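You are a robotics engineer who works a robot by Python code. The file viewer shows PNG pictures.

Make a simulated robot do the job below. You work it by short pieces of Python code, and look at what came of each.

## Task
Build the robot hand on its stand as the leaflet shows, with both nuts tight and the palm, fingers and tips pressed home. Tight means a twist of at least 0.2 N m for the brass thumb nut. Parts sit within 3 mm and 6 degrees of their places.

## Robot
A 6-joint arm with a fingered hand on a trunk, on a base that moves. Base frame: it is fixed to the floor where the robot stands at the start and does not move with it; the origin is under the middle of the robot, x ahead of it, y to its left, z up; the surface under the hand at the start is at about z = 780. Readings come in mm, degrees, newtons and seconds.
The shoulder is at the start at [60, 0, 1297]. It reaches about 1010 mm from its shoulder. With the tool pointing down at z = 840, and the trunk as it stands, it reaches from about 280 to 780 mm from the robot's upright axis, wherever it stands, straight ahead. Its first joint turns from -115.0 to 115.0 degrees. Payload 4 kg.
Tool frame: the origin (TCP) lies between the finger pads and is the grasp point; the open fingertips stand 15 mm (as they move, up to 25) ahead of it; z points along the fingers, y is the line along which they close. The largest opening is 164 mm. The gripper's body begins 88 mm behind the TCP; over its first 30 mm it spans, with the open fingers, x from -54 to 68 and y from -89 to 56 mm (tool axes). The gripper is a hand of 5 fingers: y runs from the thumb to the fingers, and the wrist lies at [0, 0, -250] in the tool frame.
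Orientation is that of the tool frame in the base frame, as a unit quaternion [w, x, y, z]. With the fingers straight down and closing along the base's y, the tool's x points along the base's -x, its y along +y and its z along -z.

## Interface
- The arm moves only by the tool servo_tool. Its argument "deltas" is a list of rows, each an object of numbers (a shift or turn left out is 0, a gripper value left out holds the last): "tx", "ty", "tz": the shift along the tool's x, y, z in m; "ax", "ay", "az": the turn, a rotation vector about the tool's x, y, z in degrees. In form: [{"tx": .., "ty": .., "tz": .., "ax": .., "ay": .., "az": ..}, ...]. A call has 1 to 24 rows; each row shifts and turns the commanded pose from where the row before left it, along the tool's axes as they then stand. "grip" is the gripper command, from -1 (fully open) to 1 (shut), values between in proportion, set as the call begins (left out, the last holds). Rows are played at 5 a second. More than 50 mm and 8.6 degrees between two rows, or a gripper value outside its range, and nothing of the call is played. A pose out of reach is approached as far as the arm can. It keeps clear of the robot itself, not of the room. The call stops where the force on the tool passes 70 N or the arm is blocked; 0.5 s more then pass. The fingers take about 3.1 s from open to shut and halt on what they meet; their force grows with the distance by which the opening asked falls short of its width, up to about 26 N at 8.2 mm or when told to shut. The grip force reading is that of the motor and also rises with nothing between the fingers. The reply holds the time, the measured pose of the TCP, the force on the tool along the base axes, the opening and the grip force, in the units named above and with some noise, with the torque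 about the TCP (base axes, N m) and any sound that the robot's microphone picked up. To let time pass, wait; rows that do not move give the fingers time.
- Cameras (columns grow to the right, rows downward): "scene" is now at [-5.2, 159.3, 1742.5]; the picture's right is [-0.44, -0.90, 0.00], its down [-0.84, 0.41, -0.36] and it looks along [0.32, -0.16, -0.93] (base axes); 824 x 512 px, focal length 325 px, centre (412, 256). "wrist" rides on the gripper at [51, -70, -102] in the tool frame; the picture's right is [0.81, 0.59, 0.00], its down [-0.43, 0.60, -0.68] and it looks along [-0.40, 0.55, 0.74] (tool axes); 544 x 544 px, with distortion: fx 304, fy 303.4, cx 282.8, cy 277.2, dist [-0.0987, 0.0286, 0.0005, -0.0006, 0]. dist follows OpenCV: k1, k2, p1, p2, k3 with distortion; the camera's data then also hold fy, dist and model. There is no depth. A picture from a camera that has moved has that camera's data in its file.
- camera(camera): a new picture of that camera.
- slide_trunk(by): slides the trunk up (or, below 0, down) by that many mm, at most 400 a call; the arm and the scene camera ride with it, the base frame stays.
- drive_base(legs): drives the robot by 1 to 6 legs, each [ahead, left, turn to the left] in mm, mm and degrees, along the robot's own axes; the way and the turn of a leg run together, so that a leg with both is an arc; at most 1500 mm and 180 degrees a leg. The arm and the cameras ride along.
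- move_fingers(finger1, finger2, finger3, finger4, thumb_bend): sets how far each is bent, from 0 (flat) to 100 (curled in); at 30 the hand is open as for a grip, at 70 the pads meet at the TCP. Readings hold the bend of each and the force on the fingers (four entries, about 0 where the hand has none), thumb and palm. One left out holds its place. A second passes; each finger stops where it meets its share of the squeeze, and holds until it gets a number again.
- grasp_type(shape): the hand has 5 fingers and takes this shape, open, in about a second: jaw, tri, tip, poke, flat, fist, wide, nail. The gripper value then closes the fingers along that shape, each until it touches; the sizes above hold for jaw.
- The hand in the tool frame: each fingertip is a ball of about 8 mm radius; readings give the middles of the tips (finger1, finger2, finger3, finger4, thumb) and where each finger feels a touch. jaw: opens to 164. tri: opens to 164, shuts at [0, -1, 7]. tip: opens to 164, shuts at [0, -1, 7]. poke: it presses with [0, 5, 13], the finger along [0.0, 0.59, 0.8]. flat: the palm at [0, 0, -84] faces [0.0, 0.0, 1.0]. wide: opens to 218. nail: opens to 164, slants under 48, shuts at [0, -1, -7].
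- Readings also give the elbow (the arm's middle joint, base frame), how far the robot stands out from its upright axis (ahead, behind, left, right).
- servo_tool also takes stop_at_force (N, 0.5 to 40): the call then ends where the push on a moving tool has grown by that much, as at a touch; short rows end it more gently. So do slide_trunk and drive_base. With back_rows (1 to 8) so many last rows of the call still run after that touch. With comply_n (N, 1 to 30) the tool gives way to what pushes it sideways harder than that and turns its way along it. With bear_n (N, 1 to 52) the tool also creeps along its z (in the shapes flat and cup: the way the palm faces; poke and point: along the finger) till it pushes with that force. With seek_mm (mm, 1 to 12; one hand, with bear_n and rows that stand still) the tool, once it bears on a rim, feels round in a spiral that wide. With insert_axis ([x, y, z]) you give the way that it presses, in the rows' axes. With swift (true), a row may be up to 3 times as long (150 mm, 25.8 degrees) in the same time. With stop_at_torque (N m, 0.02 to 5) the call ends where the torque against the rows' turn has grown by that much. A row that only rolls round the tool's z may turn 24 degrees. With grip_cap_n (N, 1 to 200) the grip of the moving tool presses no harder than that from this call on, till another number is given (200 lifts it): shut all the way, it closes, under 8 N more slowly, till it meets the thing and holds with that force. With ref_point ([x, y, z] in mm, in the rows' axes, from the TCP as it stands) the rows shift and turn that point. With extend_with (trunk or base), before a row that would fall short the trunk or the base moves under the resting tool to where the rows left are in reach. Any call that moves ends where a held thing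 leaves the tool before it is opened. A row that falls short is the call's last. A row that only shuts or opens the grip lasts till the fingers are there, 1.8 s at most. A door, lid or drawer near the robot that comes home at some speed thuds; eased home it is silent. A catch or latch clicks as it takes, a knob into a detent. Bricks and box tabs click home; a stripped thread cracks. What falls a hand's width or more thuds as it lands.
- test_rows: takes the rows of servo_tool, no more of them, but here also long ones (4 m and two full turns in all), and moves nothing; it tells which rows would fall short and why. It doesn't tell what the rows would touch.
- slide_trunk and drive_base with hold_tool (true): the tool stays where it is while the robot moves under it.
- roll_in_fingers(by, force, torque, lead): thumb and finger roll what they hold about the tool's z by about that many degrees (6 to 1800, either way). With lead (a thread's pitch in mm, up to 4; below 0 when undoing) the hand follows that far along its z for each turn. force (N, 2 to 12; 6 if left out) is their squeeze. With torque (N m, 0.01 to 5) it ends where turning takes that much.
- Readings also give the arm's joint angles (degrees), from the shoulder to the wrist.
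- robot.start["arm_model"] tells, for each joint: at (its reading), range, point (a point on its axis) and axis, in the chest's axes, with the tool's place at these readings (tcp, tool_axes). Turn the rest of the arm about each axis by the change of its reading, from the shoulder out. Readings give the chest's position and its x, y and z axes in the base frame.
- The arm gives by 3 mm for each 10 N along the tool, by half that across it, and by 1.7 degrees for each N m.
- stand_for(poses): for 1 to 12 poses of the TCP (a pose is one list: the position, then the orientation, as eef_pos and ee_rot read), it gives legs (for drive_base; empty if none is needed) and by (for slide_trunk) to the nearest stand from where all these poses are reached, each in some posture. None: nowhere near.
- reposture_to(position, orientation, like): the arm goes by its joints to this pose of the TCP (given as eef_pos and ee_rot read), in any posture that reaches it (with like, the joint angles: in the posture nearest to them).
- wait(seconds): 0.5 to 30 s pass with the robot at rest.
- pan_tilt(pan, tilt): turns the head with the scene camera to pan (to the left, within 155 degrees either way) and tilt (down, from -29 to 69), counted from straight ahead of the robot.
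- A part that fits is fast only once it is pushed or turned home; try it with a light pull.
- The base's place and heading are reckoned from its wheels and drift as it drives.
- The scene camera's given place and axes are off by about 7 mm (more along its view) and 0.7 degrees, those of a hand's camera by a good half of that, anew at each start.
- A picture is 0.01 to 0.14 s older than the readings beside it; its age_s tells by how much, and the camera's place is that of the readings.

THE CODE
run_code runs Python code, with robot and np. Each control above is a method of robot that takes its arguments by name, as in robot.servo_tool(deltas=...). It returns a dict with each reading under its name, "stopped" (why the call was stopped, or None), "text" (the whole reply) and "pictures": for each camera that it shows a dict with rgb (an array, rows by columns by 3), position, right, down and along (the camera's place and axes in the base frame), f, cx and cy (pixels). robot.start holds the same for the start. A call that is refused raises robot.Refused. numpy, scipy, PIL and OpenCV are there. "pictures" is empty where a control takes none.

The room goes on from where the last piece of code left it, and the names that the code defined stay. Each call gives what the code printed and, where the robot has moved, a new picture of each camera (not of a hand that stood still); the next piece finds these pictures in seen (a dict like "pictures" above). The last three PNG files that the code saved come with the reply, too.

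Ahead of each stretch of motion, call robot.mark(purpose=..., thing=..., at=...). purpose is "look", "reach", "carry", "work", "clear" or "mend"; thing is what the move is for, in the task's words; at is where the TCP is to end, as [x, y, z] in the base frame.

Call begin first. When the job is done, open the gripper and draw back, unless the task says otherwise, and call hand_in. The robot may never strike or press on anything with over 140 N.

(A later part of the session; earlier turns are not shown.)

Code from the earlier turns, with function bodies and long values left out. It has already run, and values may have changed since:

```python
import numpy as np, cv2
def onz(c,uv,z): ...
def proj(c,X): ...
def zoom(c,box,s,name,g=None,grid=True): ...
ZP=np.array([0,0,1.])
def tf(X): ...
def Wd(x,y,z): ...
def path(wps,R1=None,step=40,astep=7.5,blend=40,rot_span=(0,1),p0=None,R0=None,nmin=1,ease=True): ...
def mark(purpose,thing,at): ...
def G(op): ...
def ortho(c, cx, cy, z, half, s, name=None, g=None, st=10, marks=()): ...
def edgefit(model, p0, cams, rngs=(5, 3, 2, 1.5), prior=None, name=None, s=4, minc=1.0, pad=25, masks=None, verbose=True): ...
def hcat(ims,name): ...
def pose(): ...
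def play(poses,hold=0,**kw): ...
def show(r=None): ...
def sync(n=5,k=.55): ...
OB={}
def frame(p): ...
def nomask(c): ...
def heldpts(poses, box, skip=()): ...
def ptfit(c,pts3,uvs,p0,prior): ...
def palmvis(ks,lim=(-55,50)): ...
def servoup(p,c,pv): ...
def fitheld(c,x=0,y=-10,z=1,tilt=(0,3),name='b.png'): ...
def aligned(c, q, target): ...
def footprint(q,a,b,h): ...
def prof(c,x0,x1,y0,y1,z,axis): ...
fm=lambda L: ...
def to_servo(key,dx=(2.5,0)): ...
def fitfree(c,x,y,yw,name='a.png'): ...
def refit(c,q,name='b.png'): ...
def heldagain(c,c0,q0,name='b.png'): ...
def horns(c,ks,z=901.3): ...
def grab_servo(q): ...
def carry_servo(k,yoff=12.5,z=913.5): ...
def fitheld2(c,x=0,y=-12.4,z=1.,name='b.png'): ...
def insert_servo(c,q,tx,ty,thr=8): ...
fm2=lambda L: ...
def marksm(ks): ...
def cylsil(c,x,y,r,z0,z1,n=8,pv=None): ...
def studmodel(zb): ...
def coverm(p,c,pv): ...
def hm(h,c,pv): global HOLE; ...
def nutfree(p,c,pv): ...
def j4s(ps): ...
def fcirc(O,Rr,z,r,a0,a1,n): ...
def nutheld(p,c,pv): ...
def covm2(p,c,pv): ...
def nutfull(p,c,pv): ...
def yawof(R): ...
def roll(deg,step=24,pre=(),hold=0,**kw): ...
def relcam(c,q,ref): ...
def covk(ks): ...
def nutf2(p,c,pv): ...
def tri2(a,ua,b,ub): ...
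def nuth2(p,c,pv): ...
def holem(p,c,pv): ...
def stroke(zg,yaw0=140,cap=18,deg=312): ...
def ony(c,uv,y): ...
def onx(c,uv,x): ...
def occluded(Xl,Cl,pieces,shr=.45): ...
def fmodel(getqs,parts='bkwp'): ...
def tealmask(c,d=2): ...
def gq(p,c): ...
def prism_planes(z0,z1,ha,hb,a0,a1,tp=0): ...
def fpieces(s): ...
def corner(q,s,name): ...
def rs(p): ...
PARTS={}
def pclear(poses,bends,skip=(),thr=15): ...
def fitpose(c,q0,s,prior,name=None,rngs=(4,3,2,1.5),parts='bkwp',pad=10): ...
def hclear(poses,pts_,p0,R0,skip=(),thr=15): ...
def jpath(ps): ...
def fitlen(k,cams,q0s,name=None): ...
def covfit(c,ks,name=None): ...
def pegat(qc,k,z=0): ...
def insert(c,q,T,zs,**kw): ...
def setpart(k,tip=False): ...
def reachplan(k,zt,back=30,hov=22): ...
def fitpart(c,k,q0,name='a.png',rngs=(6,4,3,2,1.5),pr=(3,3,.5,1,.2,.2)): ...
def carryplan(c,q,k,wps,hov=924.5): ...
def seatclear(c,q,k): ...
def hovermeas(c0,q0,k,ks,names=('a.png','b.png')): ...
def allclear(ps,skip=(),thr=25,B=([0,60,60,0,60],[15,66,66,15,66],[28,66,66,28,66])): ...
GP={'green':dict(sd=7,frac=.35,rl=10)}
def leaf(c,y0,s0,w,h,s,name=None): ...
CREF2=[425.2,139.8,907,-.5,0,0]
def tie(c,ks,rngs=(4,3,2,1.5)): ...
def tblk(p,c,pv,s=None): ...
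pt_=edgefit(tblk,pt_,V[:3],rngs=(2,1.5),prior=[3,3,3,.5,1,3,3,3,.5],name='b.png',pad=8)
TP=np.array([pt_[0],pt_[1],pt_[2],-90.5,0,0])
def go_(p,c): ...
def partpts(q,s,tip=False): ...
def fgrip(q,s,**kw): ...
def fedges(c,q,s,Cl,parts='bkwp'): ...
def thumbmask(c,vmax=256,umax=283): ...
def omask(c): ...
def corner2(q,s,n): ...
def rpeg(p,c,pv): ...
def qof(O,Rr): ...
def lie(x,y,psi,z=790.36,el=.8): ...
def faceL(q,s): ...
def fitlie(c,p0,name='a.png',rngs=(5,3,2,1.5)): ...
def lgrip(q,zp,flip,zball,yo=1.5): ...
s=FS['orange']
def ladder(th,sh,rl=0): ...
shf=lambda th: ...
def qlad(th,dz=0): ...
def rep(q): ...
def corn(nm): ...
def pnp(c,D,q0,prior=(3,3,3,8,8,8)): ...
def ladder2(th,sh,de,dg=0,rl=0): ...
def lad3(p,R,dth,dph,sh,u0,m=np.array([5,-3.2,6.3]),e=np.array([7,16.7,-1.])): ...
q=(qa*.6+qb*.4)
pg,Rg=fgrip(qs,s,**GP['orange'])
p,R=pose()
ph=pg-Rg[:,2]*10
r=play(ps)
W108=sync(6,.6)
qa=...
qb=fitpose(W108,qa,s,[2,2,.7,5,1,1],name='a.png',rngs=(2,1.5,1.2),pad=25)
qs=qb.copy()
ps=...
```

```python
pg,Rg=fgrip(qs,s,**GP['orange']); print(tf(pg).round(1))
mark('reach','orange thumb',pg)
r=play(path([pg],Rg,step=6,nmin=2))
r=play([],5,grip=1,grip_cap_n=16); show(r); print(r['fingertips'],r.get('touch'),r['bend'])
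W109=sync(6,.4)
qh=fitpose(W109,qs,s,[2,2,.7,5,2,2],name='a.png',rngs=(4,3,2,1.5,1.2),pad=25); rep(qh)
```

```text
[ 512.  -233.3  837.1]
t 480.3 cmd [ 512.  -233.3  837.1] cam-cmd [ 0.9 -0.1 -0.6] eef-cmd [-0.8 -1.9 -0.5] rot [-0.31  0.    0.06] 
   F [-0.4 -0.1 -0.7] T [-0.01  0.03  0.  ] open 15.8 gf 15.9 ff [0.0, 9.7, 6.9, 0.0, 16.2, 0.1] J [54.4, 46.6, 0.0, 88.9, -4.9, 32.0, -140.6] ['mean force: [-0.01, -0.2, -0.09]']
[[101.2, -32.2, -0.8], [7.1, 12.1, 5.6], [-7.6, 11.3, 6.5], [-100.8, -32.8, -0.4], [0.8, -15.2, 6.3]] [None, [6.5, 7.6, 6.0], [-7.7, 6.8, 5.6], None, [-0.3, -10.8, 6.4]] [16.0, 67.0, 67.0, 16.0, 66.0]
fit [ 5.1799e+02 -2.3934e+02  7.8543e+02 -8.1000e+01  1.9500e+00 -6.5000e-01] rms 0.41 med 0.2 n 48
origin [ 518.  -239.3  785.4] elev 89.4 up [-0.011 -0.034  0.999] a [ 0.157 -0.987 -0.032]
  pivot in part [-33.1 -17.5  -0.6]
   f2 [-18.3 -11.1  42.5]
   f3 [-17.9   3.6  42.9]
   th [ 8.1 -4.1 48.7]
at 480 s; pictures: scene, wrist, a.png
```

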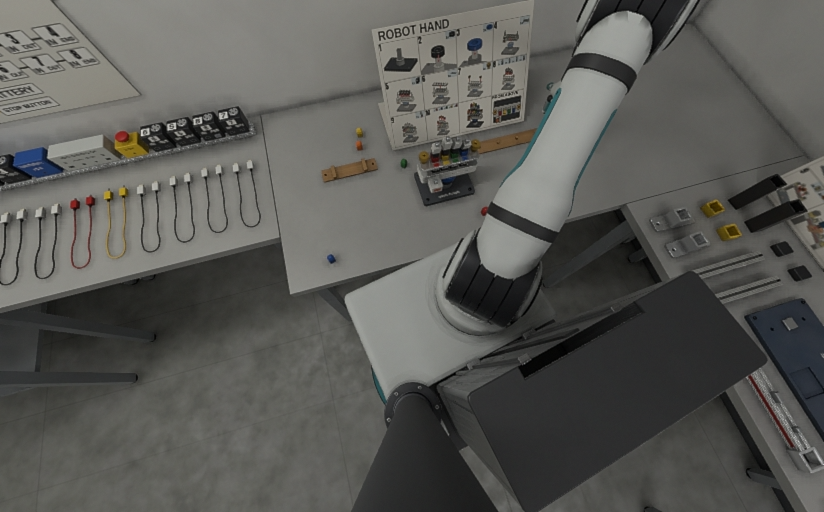

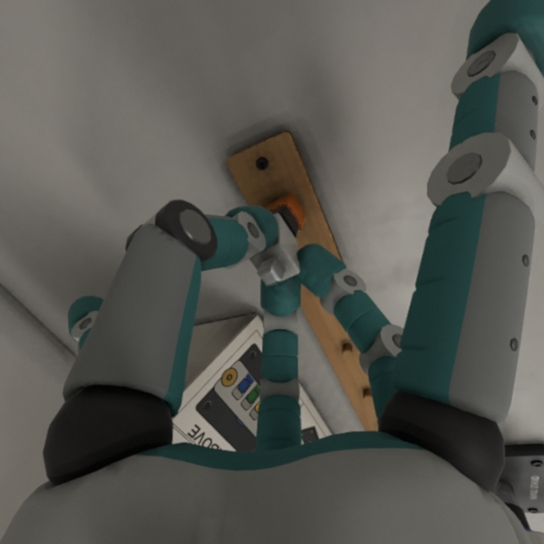

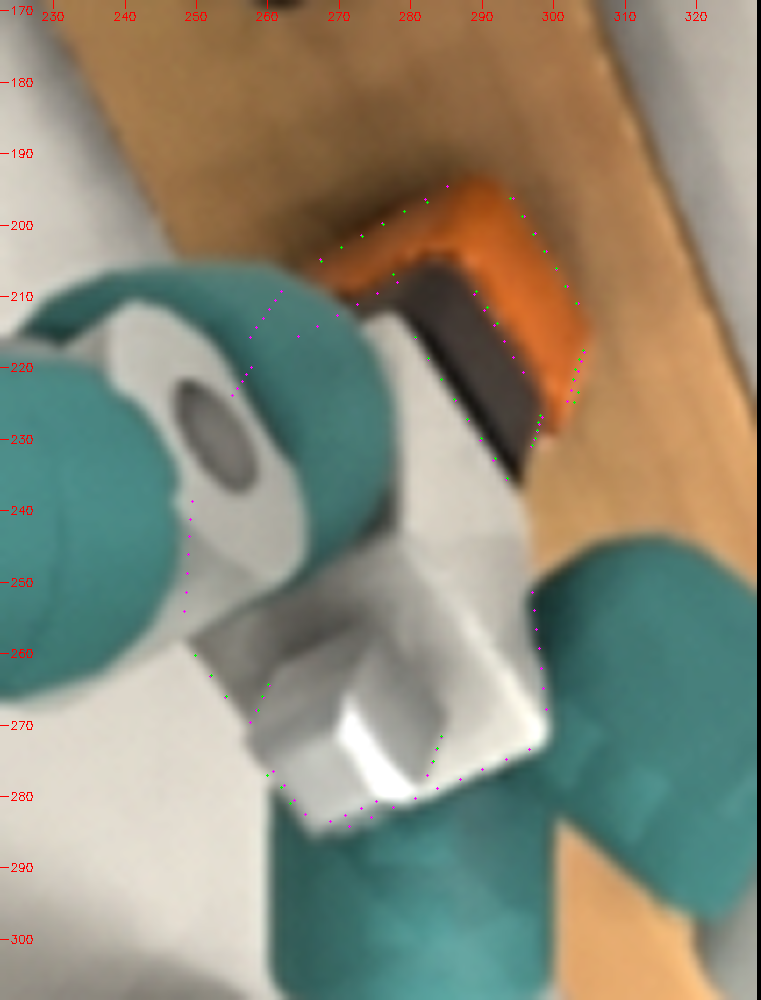

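```python
c0=W109; q0=qh; p,R=pose()
pe,Re=aligned(None,qh,TP); print(tf(pe).round(1),yawof(Re),tf(Re[:,2]).round(2))
mark('carry','orange thumb',pe)
r=play([(p+ZP*z,R) for z in(3,8,14)]); show(r); print(r['fingertips'],r.get('touch'),r['bend'])
W110=sync(6,.4)
qh=fitpose(W110,heldagain(W110,c0,q0),s,[2,2,.7,5,2,2],name='a.png',rngs=(4,3,2,1.5,1.2),pad=25); rep(qh); print(heldagain(W110,c0,q0).round(1))
```

```text
[378.3 192.7 920. ] 90.92556522211865 [ 0.08 -0.23 -0.97]
t 481.2 cmd [ 512.  -233.7  850.9] cam-cmd [0.8 1.7 0.8] eef-cmd [ 0.1  1.1 -0.1] rot [-0.21 -0.    0.1 ] 
   F [ 0.   0.  -0.2] T [0.02 0.02 0.01] open 15.8 gf 15.2 ff [0.0, 10.0, 6.9, 0.1, 16.2, 0.0] J [54.3, 45.0, 0.0, 89.3, -4.6, 33.2, -140.8] []
[[91.5, -30.2, 4.0], [7.9, 12.3, 6.3], [-7.6, 11.3, 6.5], [-93.9, -31.1, 2.5], [0.3, -15.9, 5.7]] [None, [7.2, 7.2, 5.6], [-8.5, 7.3, 6.5], None, [-0.3, -11.0, 6.3]] [25.0, 67.0, 67.0, 21.0, 66.0]
fit [ 518.33 -238.53  799.62  -80.47    2.55   -0.93] rms 0.37 med 0.16 n 47
origin [ 518.3 -238.5  799.6] elev 89.1 up [-0.016 -0.044  0.999] a [ 0.166 -0.985 -0.041]
  pivot in part [-32.  -18.  -14.9]
   f2 [-18.6 -11.6  41.6]
   f3 [-18.1   3.9  42.7]
   th [ 8.4 -3.6 49.6]
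[ 5.182e+02 -2.387e+02  7.996e+02 -8.100e+01  2.000e+00 -6.000e-01]
at 481 s; pictures: scene, wrist, a.png
```

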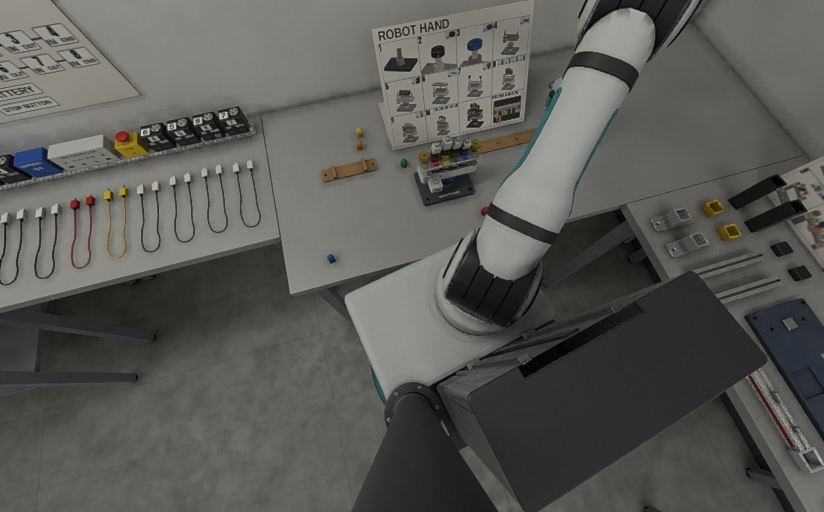

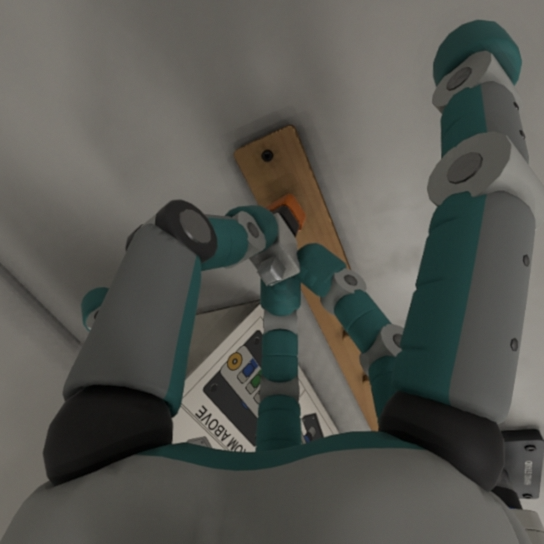

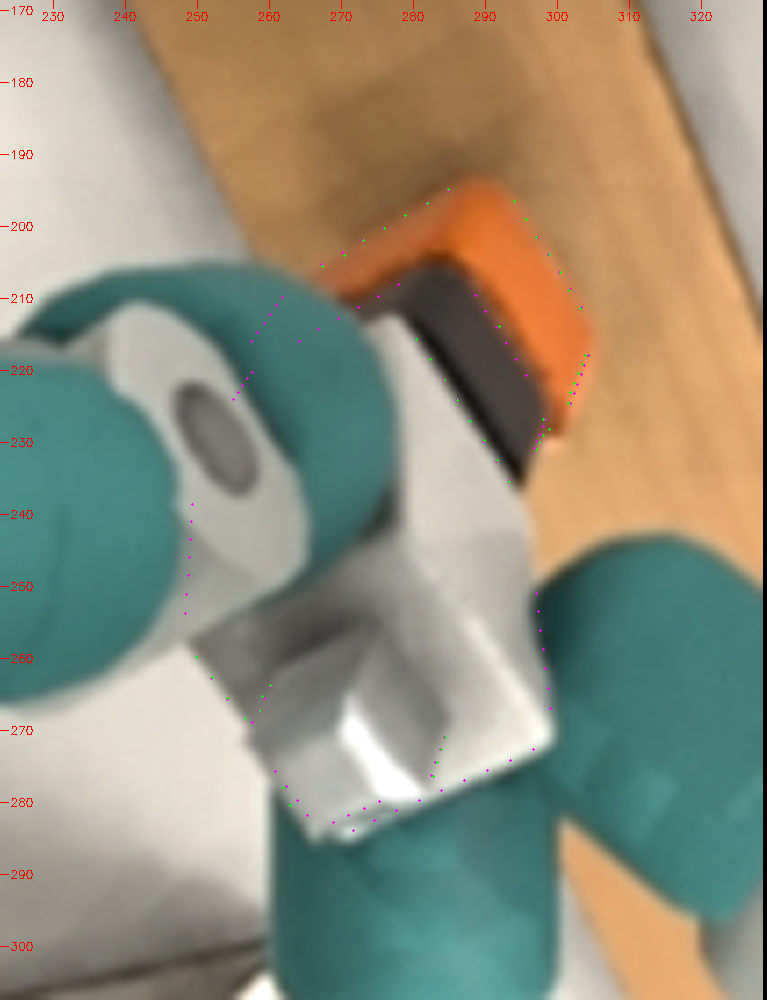

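```python
print(pt_, OB['tblock'],OB['tpeg'])
c0=W110; q0=qh; p,R=pose()
pe,Re=aligned(None,qh,TP); ph=pe+ZP*50
ps=path([Wd(480,-170,930),Wd(420,-30,1005),Wd(378,70,1016),Wd(376,186,1016),ph],Re,step=45,blend=45,rot_span=(0,.6))
print(len(ps),tf(ph).round(1),allclear(ps,thr=25,B=([21,67,67,21,66],[28,67,67,28,66])))
print('held',hclear(ps,partpts(qh,s),p,R,thr=25)); print(jpath(ps)[::3],jpath(ps)[-1])
```

```text
[382.40618327 184.47685402 868.73753771   4.19564901  10.21221285
 -17.36621866  14.57629079 -15.18854407   3.00547396] (382.5, 184.2, 0, 36, 30, 849, 869.5) (382.3, 184.6, 0, 8.4, 8.4, 869, 879.5)
14 [378.5 193.  970. ] {'m_red': (18.2, 'f3.2'), 'm_yellow': (22.1, 'f5.2')}
held {'rackb': (24.9, [508.0, -224.0, 862.0]), 'rp-240': (17.0, [508.0, -224.0, 862.0]), 'm_blue': (18.8, [379.0, 95.0, 1016.0]), 'm_green': (17.4, [377.0, 121.0, 1016.0]), 'm_yellow': (18.3, [377.0, 147.0, 1014.0]), 'm_red': (17.9, [377.0, 180.0, 1001.0]), 'nut1': (21.1, [379.0, 193.0, 970.0]), 'cover': (14.5, [379.0, 193.0, 970.0])}
[[54, 43, 91, -6, 33, -139], [49, 25, 109, -10, 35, -127], [40, 6, 125, -15, 39, -111], [24, -9, 138, -18, 45, -92], [5, -6, 142, -21, 44, -71]] [5, -4, 142, -22, 42, -69]
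at 481 s; pictures: none, as the robot has not moved
```

```python
mark('carry','orange thumb',pe)
r=play(ps); show(r); print(r['fingertips'],r.get('touch'),r['bend'])
W111=sync(6,.6)
qh=fitpose(W111,heldagain(W111,c0,q0),s,[2,2,.5,3,2,2],name='a.png',rngs=(4,3,2,1.5,1.2),pad=25); print(qh.round(1),heldagain(W111,c0,q0).round(1))
uv=proj(W111,Wd(*TP[:3])); print(uv); u,v=uv.astype(int); zoom(W111,(u-65,v-65,u+65,v+65),7.5,'b.png');
```

```text
t 485.1 cmd [378.5 193.  970. ] cam-cmd [ 0.4 -0.9  1. ] eef-cmd [-0.4 -1.2  0. ] rot [-0.15  0.07  0.02] 
   F [ 0.6  0.1 -0.3] T [ 0.05 -0.01  0.02] open 15.1 gf 15.9 ff [0.0, 11.0, 7.0, 0.0, 18.1, 0.0] J [5.5, -4.7, 0.0, 142.2, -21.5, 41.9, -69.9] []
[[88.5, -29.0, 5.0], [8.6, 11.2, 6.7], [-7.6, 11.3, 6.5], [-93.8, -30.7, 3.6], [0.0, -15.3, 7.3]] [None, [7.0, 6.1, 5.7], [-7.9, 5.7, 6.1], None, [0.3, -10.7, 6.9]] [27.0, 67.0, 67.0, 21.0, 66.0]
fit [ 3.8333e+02  1.8414e+02  9.1916e+02 -9.0900e+01  8.9000e-01 -5.5000e-01] rms 0.33 med 0.2 n 43
[ 3.833e+02  1.841e+02  9.192e+02 -9.090e+01  9.000e-01 -6.000e-01] [ 3.824e+02  1.839e+02  9.190e+02 -9.050e+01  1.000e-01  0.000e+00]
[297.32339046 187.60063061]
at 485 s; pictures: scene, wrist, a.png, b.png
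```

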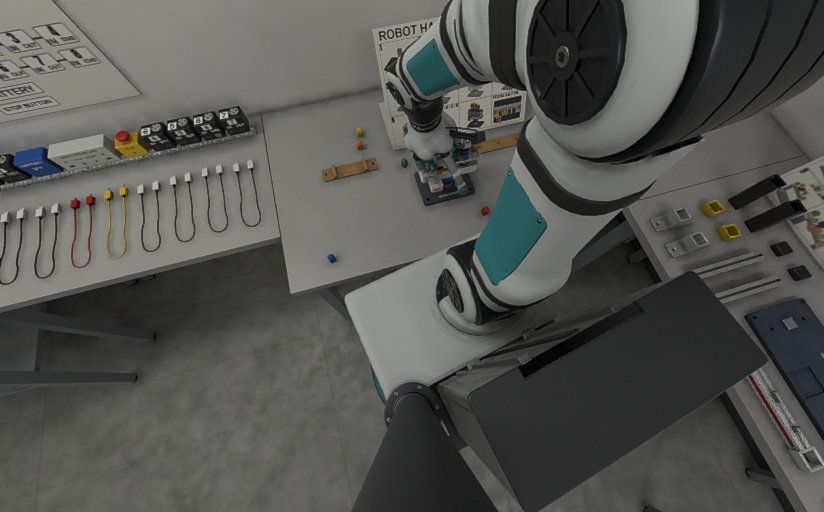

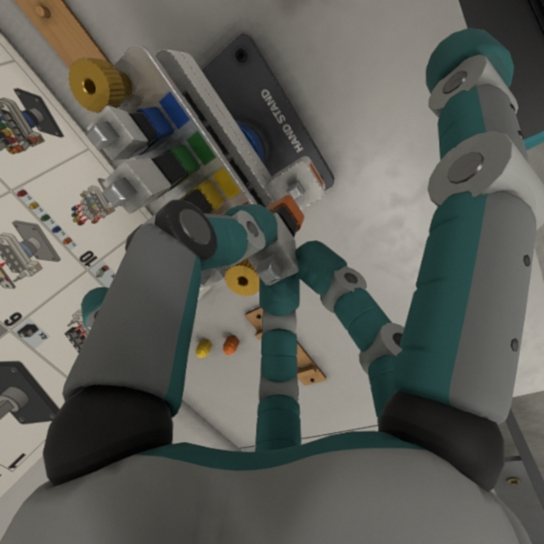

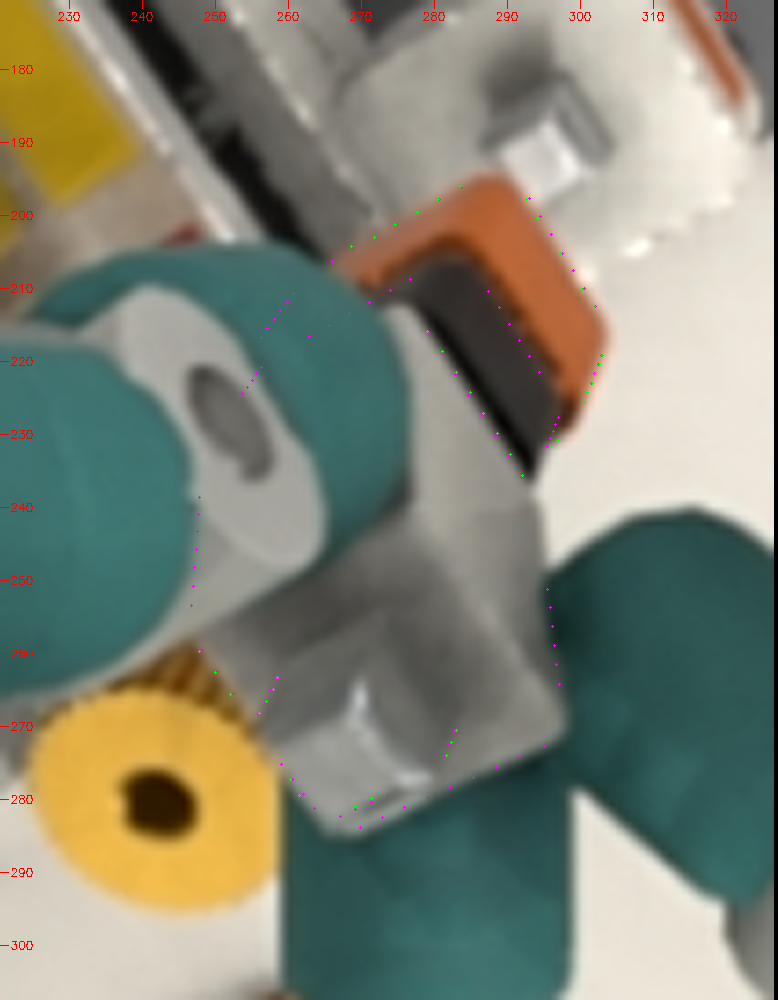

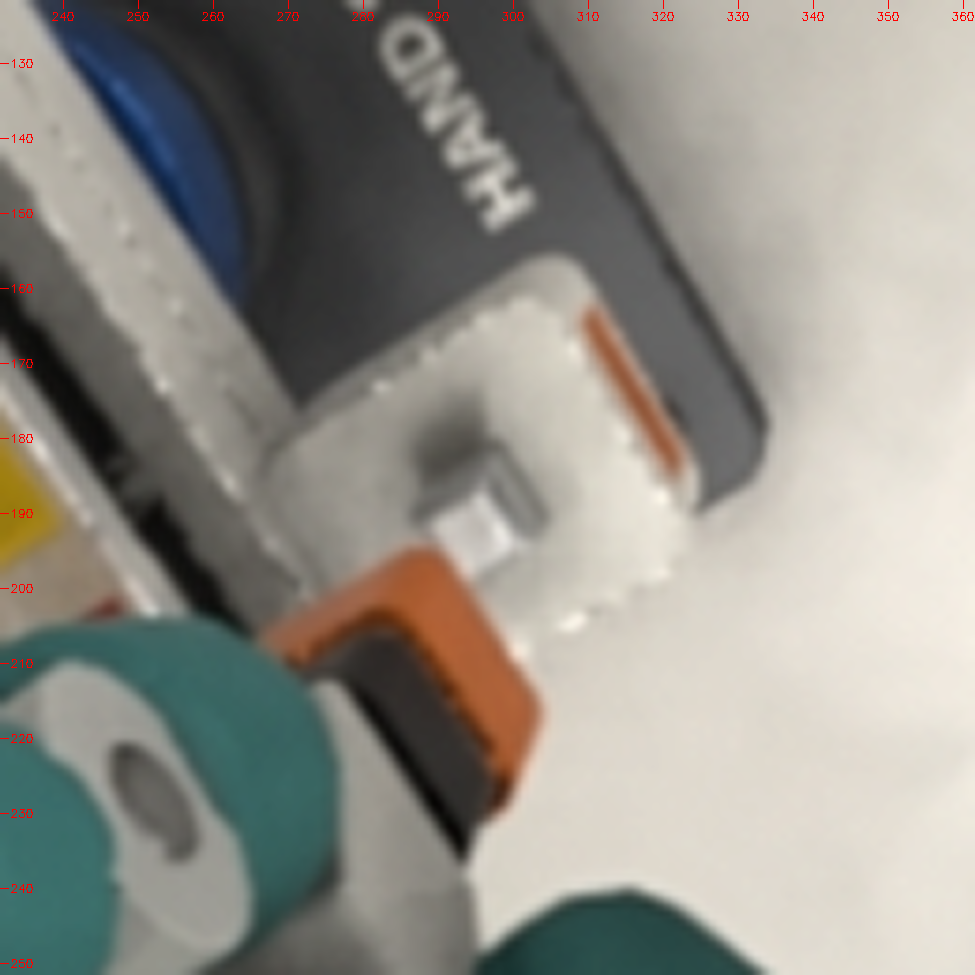

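```python
print('peg top',tf(onz(W111,(294.6,192.7),TP[2]+10.2)).round(2))
d=nomask(dict(W111))
qc=edgefit(covk([0,1,2]),CREF2,[d],rngs=(4,3,2,1.5),prior=[5,5,.7,.7,.2,.2],name='b.png'); print((qc-CREF2).round(2))
def tb(p,c,pv): return tblk(np.r_[p,pt_[3:]],c,np.r_[pv,pt_[3:]])
d2=omask(dict(W111)) if 0 else nomask(dict(W111))
pp=edgefit(tb,pt_[:3],[d2],rngs=(3,2,1.5),prior=[3,3,.5],name='a.png',pad=12); print((pp-pt_[:3]).round(2))
ortho(W111,382.4,184.5,879,12,35,'c.png',st=2,marks=[[382.4,184.5]]);
```

```text
peg top [383.   184.77 878.94]
fit [ 4.2535e+02  1.4027e+02  9.0719e+02 -1.3000e-01 -1.0000e-02 -2.0000e-02] rms 0.58 med 0.21 n 59
[ 0.15  0.47  0.19  0.37 -0.01 -0.02]
fit [382.68 184.92 868.76] rms 0.43 med 0.26 n 35
[0.28 0.44 0.02]
at 485 s; pictures: b.png, a.png, c.png
```

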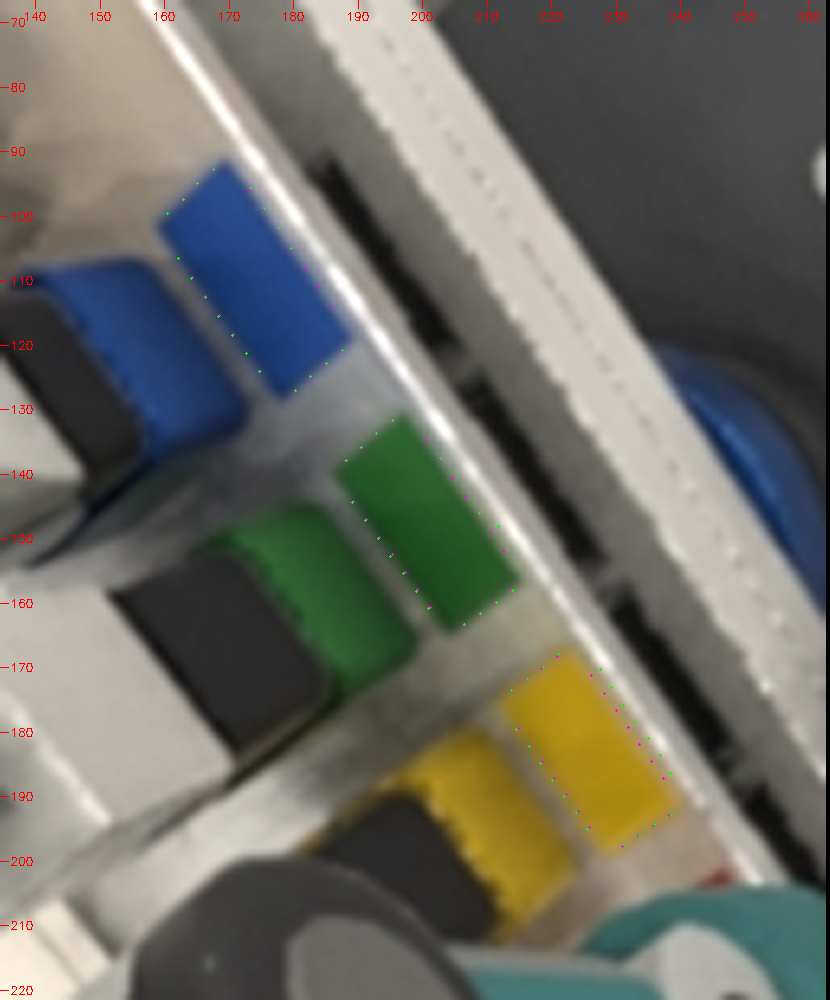

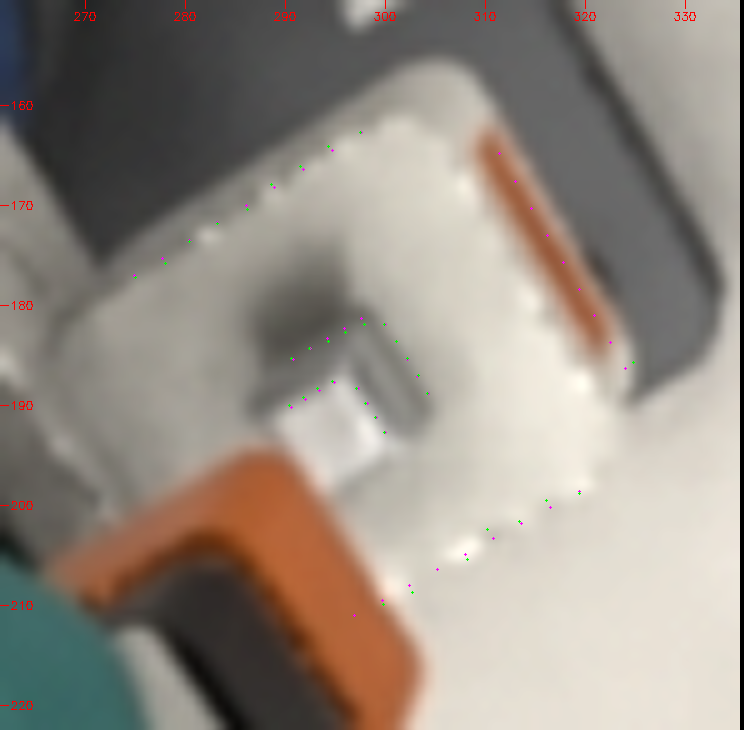

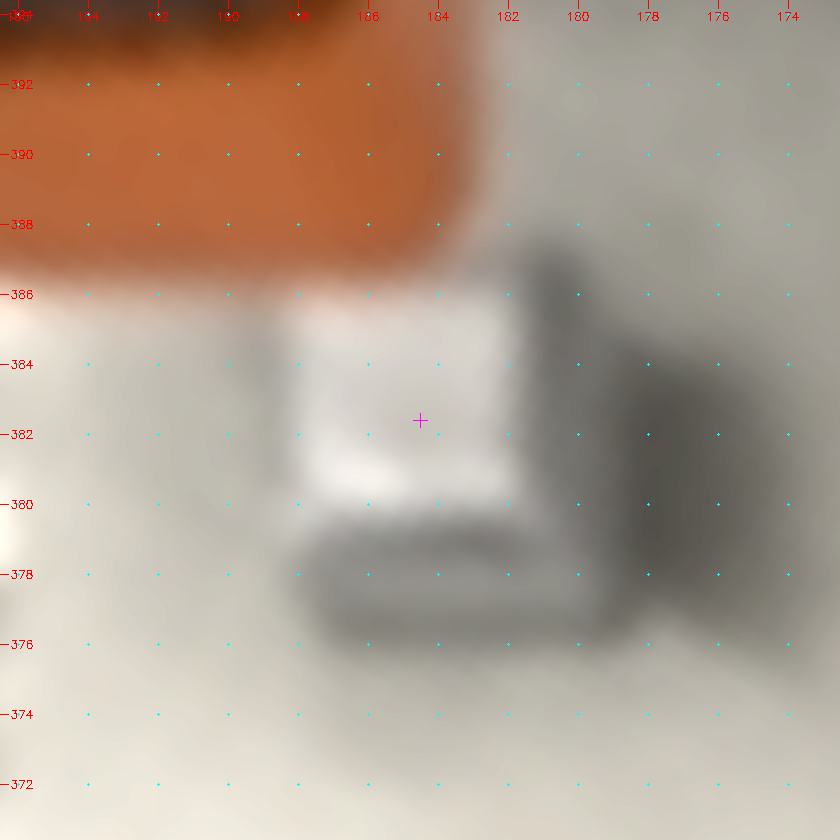

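```python
T=np.r_[382.75,184.9,TP[2],-90.3,0,0]
c0=W111; q0=qh
ph,Rh=aligned(None,qh,T+[0,0,15,0,0,0])
r=play(path([ph],Rh,step=14,nmin=4)); show(r)
W112=thumbmask(sync(6,.4))
qh=fitpose(W112,heldagain(W112,c0,q0),s,[2,2,.5,3,2,2],name='a.png',rngs=(3,2,1.5,1.2),pad=25); print(qh.round(2),heldagain(W112,c0,q0).round(2))
d=nomask(dict(W112))
qc=edgefit(covk([0,1,2]),CREF2,[d],rngs=(4,3,2,1.5),prior=[5,5,.7,.7,.2,.2],name='b.png'); print((qc-CREF2).round(2))
O,Rr=frame(qc); O0,R0_=frame(CREF2); print('peg by cover',tf(O+Rr@R0_.T@(Wd(*TP[:3])-O0)).round(2))
def tb2(p,c,pv):
    X,Tn=tblk(np.r_[p,pt_[3:]],c,np.r_[pv,pt_[3:]]); return X[-27:],Tn[-27:]
pp=edgefit(tb2,pt_[:3],[d],rngs=(3,2,1.5),prior=[3,3,.5],name='c.png',pad=12); print((pp-pt_[:3]).round(2))
```

```text
t 486.2 cmd [378.3 193.8 934.7] cam-cmd [ 0.6 -1.2 -1.6] eef-cmd [-0.1 -0.3 -0.4] rot [-0.13 -0.14  0.08] 
   F [-0.2  0.5  0. ] T [0.01 0.03 0.03] open 14.8 gf 15.8 ff [0.1, 10.6, 6.5, 0.1, 17.4, 0.0] J [4.7, 0.9, 0.0, 143.3, -25.9, 36.4, -64.6] []
fit [ 3.8260e+02  1.8446e+02  8.8341e+02 -9.1530e+01  1.6000e-01  9.0000e-02] rms 0.45 med 0.25 n 65
[ 3.8260e+02  1.8446e+02  8.8341e+02 -9.1530e+01  1.6000e-01  9.0000e-02] [ 3.8290e+02  1.8465e+02  8.8333e+02 -9.0310e+01  6.0000e-02 -6.0000e-02]
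fit [ 4.2434e+02  1.4056e+02  9.0696e+02 -4.4000e-01  0.0000e+00 -0.0000e+00] rms 0.24 med 0.1 n 47
[-0.86  0.76 -0.04  0.06  0.   -0.  ]
peg by cover [381.51 185.2  868.7 ]
fit [380.69 182.97 868.73] rms 0.33 med 0.06 n 22
[-1.72 -1.5  -0.01]
at 486 s; pictures: scene, wrist, a.png, b.png, c.png
```

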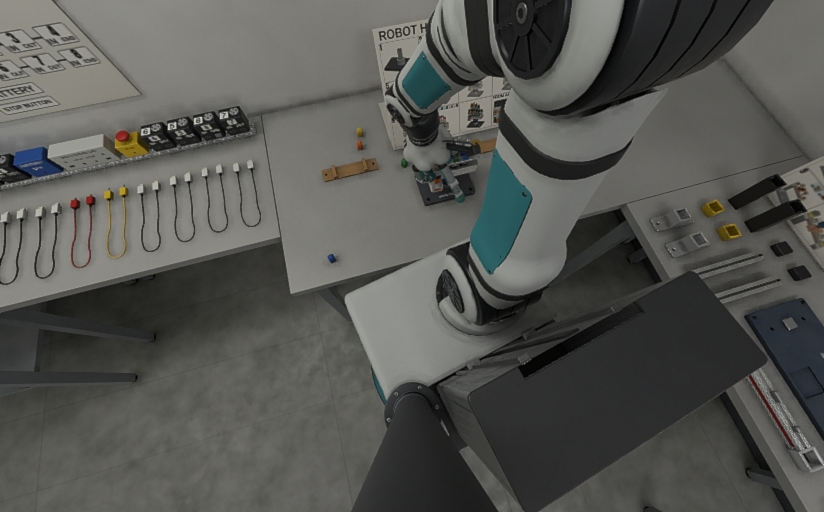

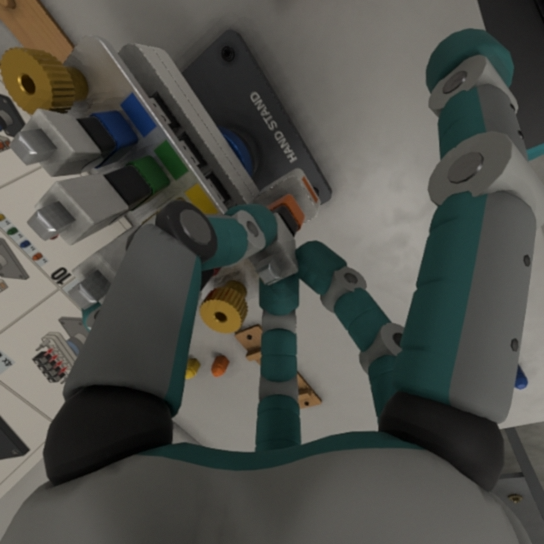

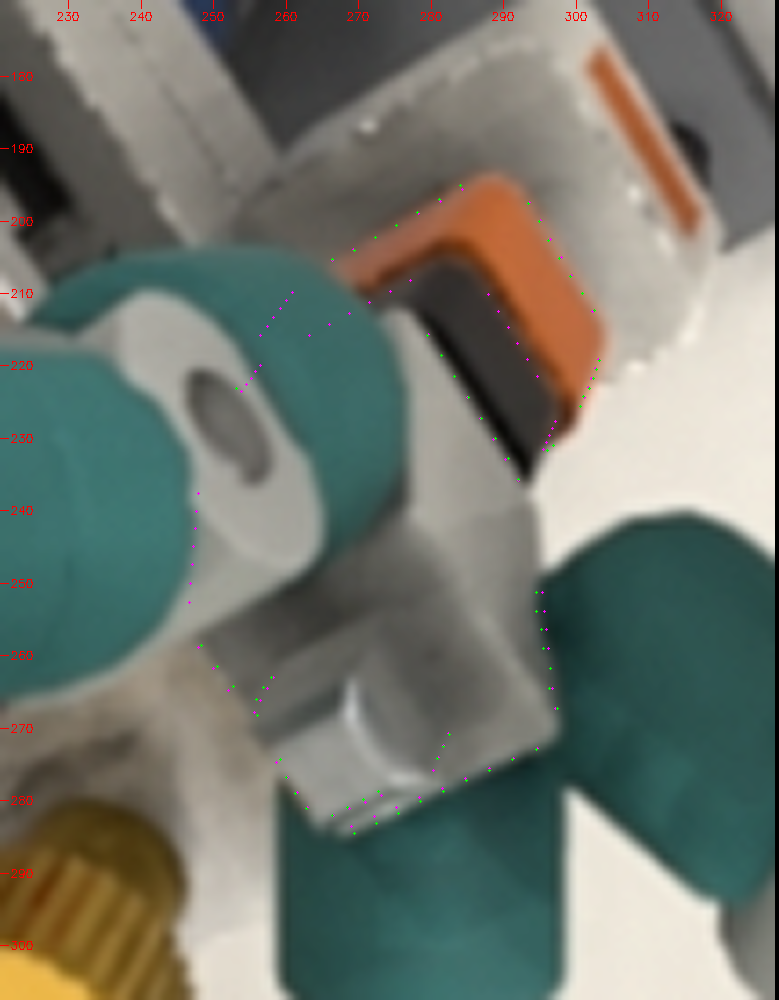

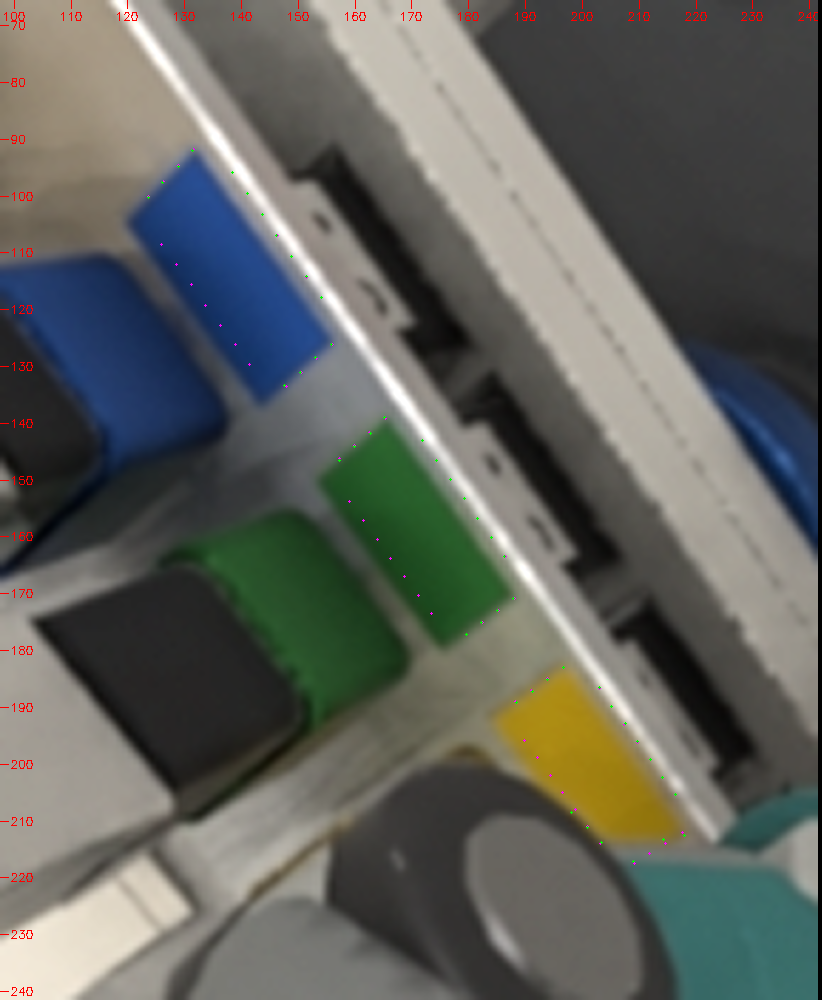

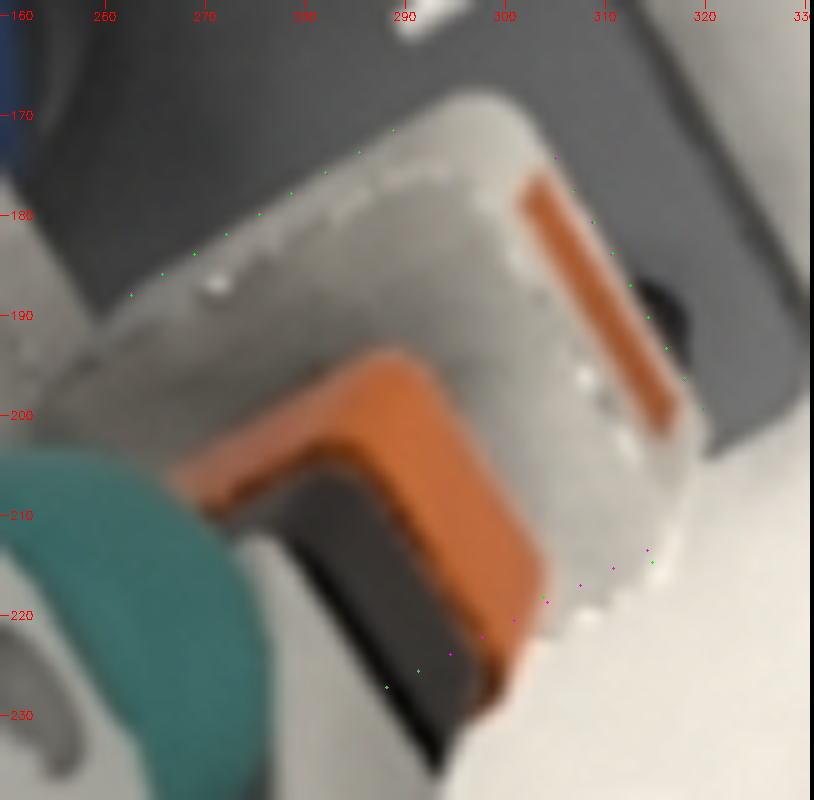

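```python
a=ortho(W111,380,184,868.7,24,10,st=5); b=ortho(W112,380,184,868.7,24,10,st=5); hcat([a,b],'a.png')
def cen(c,uv,r,fn):
    u,v=np.round(uv).astype(int); sub=c['rgb'][v-r:v+r+1,u-r:u+r+1].astype(float); w=fn(sub); from scipy import ndimage as ni
    lab,n=ni.label(w>.5); l=lab[r,r] if lab[r,r] else np.bincount(lab[lab>0]).argmax(); m=ni.binary_dilation(lab==l,iterations=2); w=w*m
    yy,xx=np.mgrid[v-r:v+r+1,u-r:u+r+1]; return np.array([(w*xx).sum(),(w*yy).sum()])/w.sum()
orn=lambda S:np.clip(((S[...,0]-S[...,2])/(S.sum(2)/3+1)-.2)/.7,0,1)
for c,uv in((W111,(316,173.5)),(W112,(309.5,189))):
    m=cen(c,uv,16,orn); print(m.round(1),tf(onz(c,m,861)).round(2))
for k,fn in((0,lambda S:np.clip(((S[...,2]-S[...,0])/(S.sum(2)/3+1)-.35)/.7,0,1)),(1,lambda S:np.clip(((S[...,1]-S[...,0])/(S.sum(2)/3+1)-.15)/.6,0,1))):
    for c in(W111,W112):
        m=cen(c,proj(c,Wd(407.7,139.8+(k-1.5)*24.82,907)),24,fn); print(k,m.round(1),tf(onz(c,m,907)).round(2))
```

```text
[315.9 173.7] [367.42 183.99 861.  ]
[309.5 189. ] [367.41 184.23 861.  ]
0 [173.9 110.4] [407.94 102.89 907.  ]
0 [137.8 115. ] [408.1  103.29 907.  ]
1 [200.3 147.7] [408.12 127.53 907.  ]
1 [170.3 159.7] [408.23 127.94 907.  ]
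at 486 s; pictures: a.png
```

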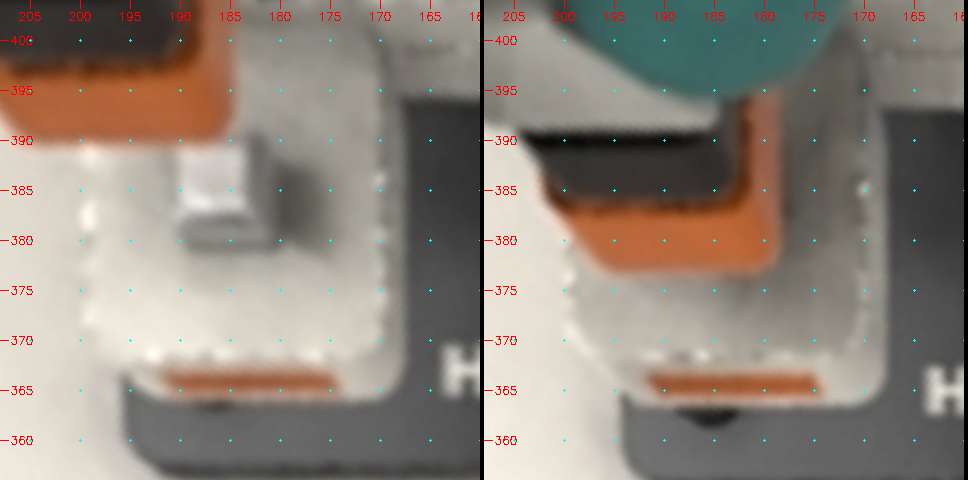

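```python
T=np.r_[382.75,185.2,TP[2],-90.3,0,0]; qh[3]=-91.0; qh[:2]=[382.72,184.53]
mark('work','orange thumb',aligned(None,qh,T)[0])
r=insert(W112,qh,T,[12.5,10.5,8.5,6.5,4.5,2.5,.5,-1.5,-3.3,-5],stop_at_force=8); print(r.get('touch')); print(r['text'].split('\n')[-3:])
W113=sync(6,0); zoom(W113,(200,160,340,300),7,'a.png');
```

```text
t 488.7 cmd [378.3 194.3 921.6] cam-cmd [-0.6 -0.6  0.7] eef-cmd [-0.  -0.  -0.7] rot [ 0.23  0.1  -0.11] 
   F [-0.5 -2.2  1.3] T [-0.04  0.01  0.01] open 15.8 gf 15.8 ff [0.0, 9.7, 6.3, 0.0, 19.1, 0.0] J [4.2, 3.2, 0.0, 143.7, -28.2, 34.2, -62.3] ['heard: snap', "stopped in row 10: the force on the tool changed by as much as was asked; the commanded pose now lies on the row's line, as far along as the tool got"]
  height over seat 1.9 meas 1.9 [[9.3, 10.2, 5.7], [-9.0, 10.7, 4.6]] [0.1, -17.1, 7.0]
[None, [6.3, 5.9, 6.3], [-8.8, 5.4, 5.8], None, [-0.1, -11.5, 7.6]]
['head pan, tilt: [-26.0, 68.8]', 'heard: snap', "stopped in row 10: the force on the tool changed by as much as was asked; the commanded pose now lies on the row's line, as far along as the tool got"]
at 489 s; pictures: scene, wrist, a.png
```

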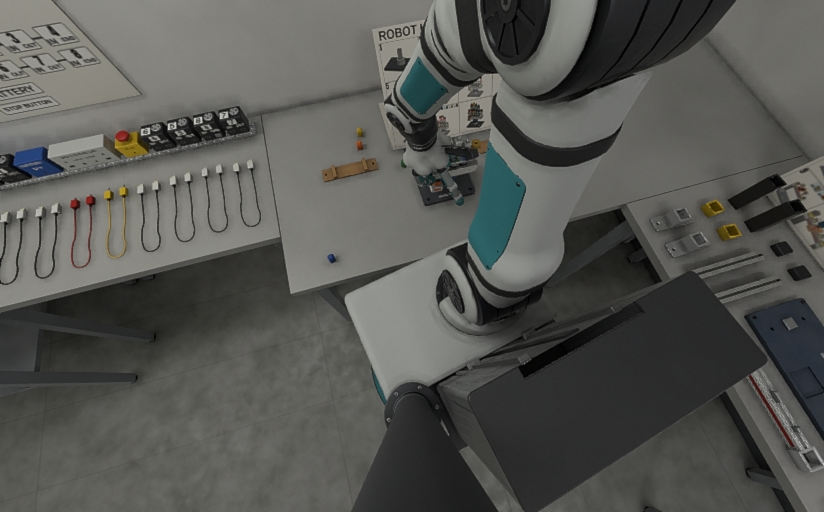

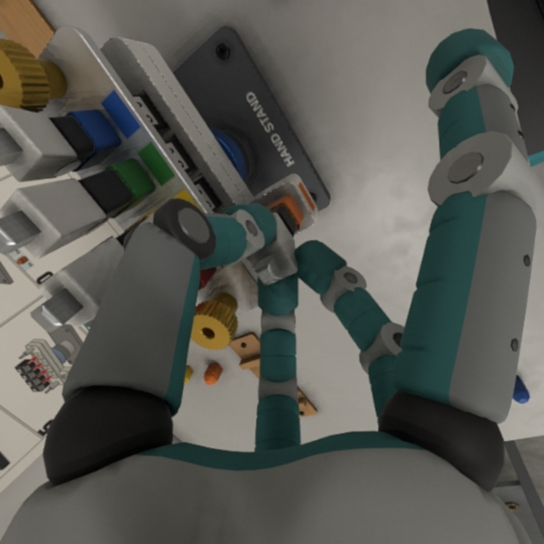

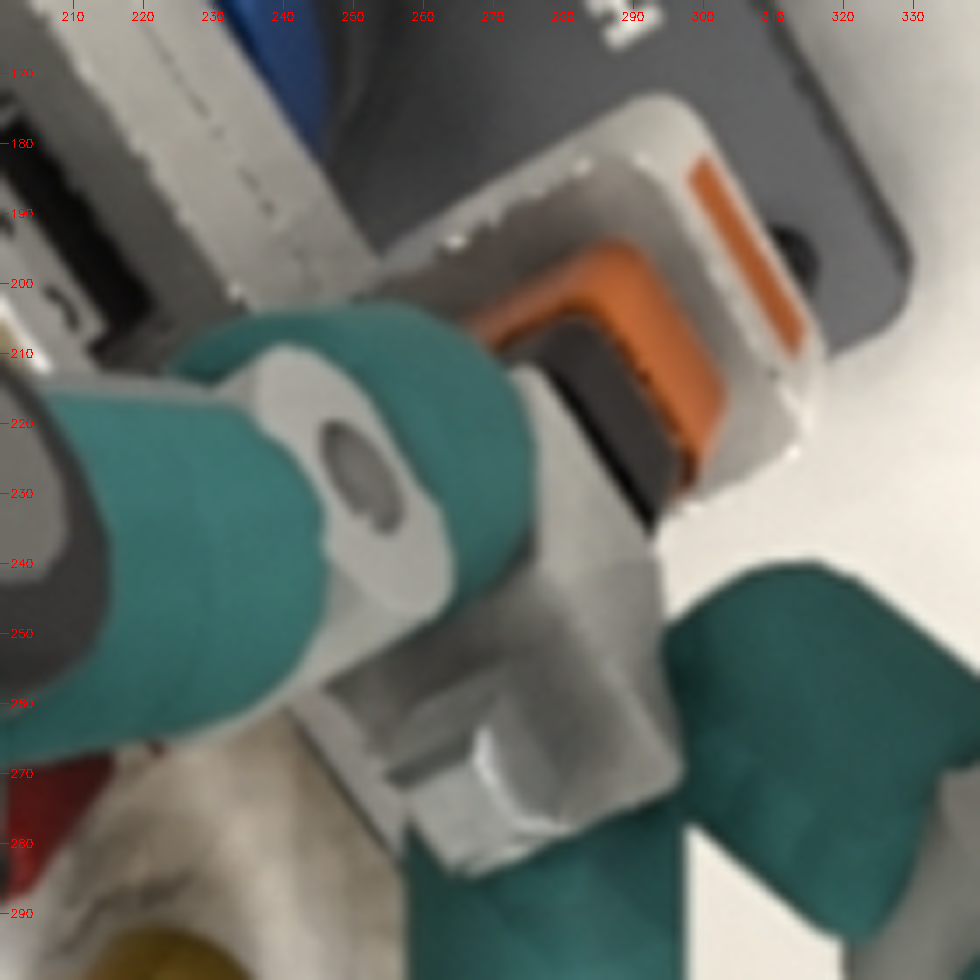

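```python
import re
WS={k:v for k,v in globals().items() if re.fullmatch(r'W\d+[a-z]?',k) and isinstance(v,dict) and 'rgb' in v}
TIPS={'yellow':(663,333),'orange':(615,344),'green':(518,232),'red':(307,62),'blue':(285,492)}
print({k:OB['tip_'+k] for k in TIPS})
VIS={}
for k,(x,y) in TIPS.items():
    L=[]
    for n,c in WS.items():
        X=Wd(x,y,792); d=X-np.array(c['position']); dep=d@np.array(c['along'])
        if dep<30 or dep/np.linalg.norm(d)<.62: continue
        uv=proj(c,X)
        if not(15<uv[0]<529 and 15<uv[1]<529): continue
        u,v=uv.astype(int); S=c['rgb'][v-8:v+9,u-8:u+9].astype(float); r_,g_,b_=S[...,0],S[...,1],S[...,2]
        m={'yellow':(r_>1.8*b_)&(g_>.7*r_),'orange':(r_>2.2*b_)&(g_<.65*r_),'green':(g_>1.4*r_)&(g_>1.3*b_),'red':(r_>2.2*g_),'blue':(b_>1.8*r_)&(b_>1.3*g_)}[k]
        if m.sum()>40: L.append((round(np.linalg.norm(d)),n,uv.round().astype(int).tolist(),round(np.degrees(np.arctan2(-tf(d)[1],-tf(d)[0]))),round(np.degrees(np.arcsin(-d[2]/np.linalg.norm(d))))))
    VIS[k]=sorted(L); print(k,[(a,n,az,el) for a,n,uv,az,el in VIS[k][:14]])
```

```text
{'yellow': (663, 333, 0, 17, 17, 780, 806), 'orange': (615, 344, 0, 17, 17, 780, 806), 'green': (518, 232, 0, 17, 17, 780, 806), 'red': (307, 60.7, 0, 17, 17, 780, 806), 'blue': (np.float64(283.4626606055003), np.float64(491.21889353767364), 0, 17, 17, 780, 806)}
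yellow [(244, 'W49', 150, 28), (244, 'W50', 150, 28), (282, 'W48', 149, 40), (346, 'W4', 116, 35), (384, 'W11', 160, 27), (390, 'W60', -136, 39), (433, 'W64', -155, 34), (458, 'W113', -152, 32), (466, 'W112', -152, 33), (470, 'W30', 167, 21), (479, 'W68', -122, 31), (488, 'W111', -152, 37), (489, 'W67', -122, 33)]
orange [(203, 'W43', 72, 56), (249, 'W48', 144, 47), (341, 'W11', 159, 31), (372, 'W60', -127, 41), (402, 'W64', -150, 38), (424, 'W30', 167, 23), (429, 'W113', -147, 35), (436, 'W112', -146, 36), (460, 'W111', -146, 39), (657, 'W99', -111, 12), (736, 'W0', -105, 30), (738, 'W0f', -106, 30)]
green [(218, 'W10', -166, 40), (232, 'W14', -166, 43), (242, 'W50', 101, 28), (248, 'W61', 126, 80), (252, 'W59', -95, 75), (252, 'W9', -166, 48), (253, 'W8', -166, 49), (255, 'W42', -170, 56), (261, 'W47', -179, 53), (263, 'W41', -170, 57), (265, 'W34', -155, 56), (266, 'W38', -171, 54), (267, 'W39', -171, 55), (267, 'W40', -171, 55)]
red [(193, 'W54', 134, 37), (211, 'W14', 70, 49), (211, 'W15', 70, 49), (223, 'W53', 134, 46), (224, 'W28', 65, 64), (230, 'W20', 68, 52), (231, 'W21', 68, 52), (232, 'W27', 66, 65), (232, 'W9', 70, 54), (235, 'W8', 69, 54), (240, 'W13', 70, 55), (245, 'W19', 68, 55), (249, 'W25', 59, 64), (256, 'W34', 55, 59)]
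blue [(128, 'W36', 131, 73), (145, 'W31', -127, 58), (173, 'W35', 132, 79), (186, 'W30', -129, 65), (422, 'W113', -84, 35), (430, 'W112', -84, 37), (473, 'W60', -67, 31)]
at 489 s; pictures: none, as the robot has not moved
```

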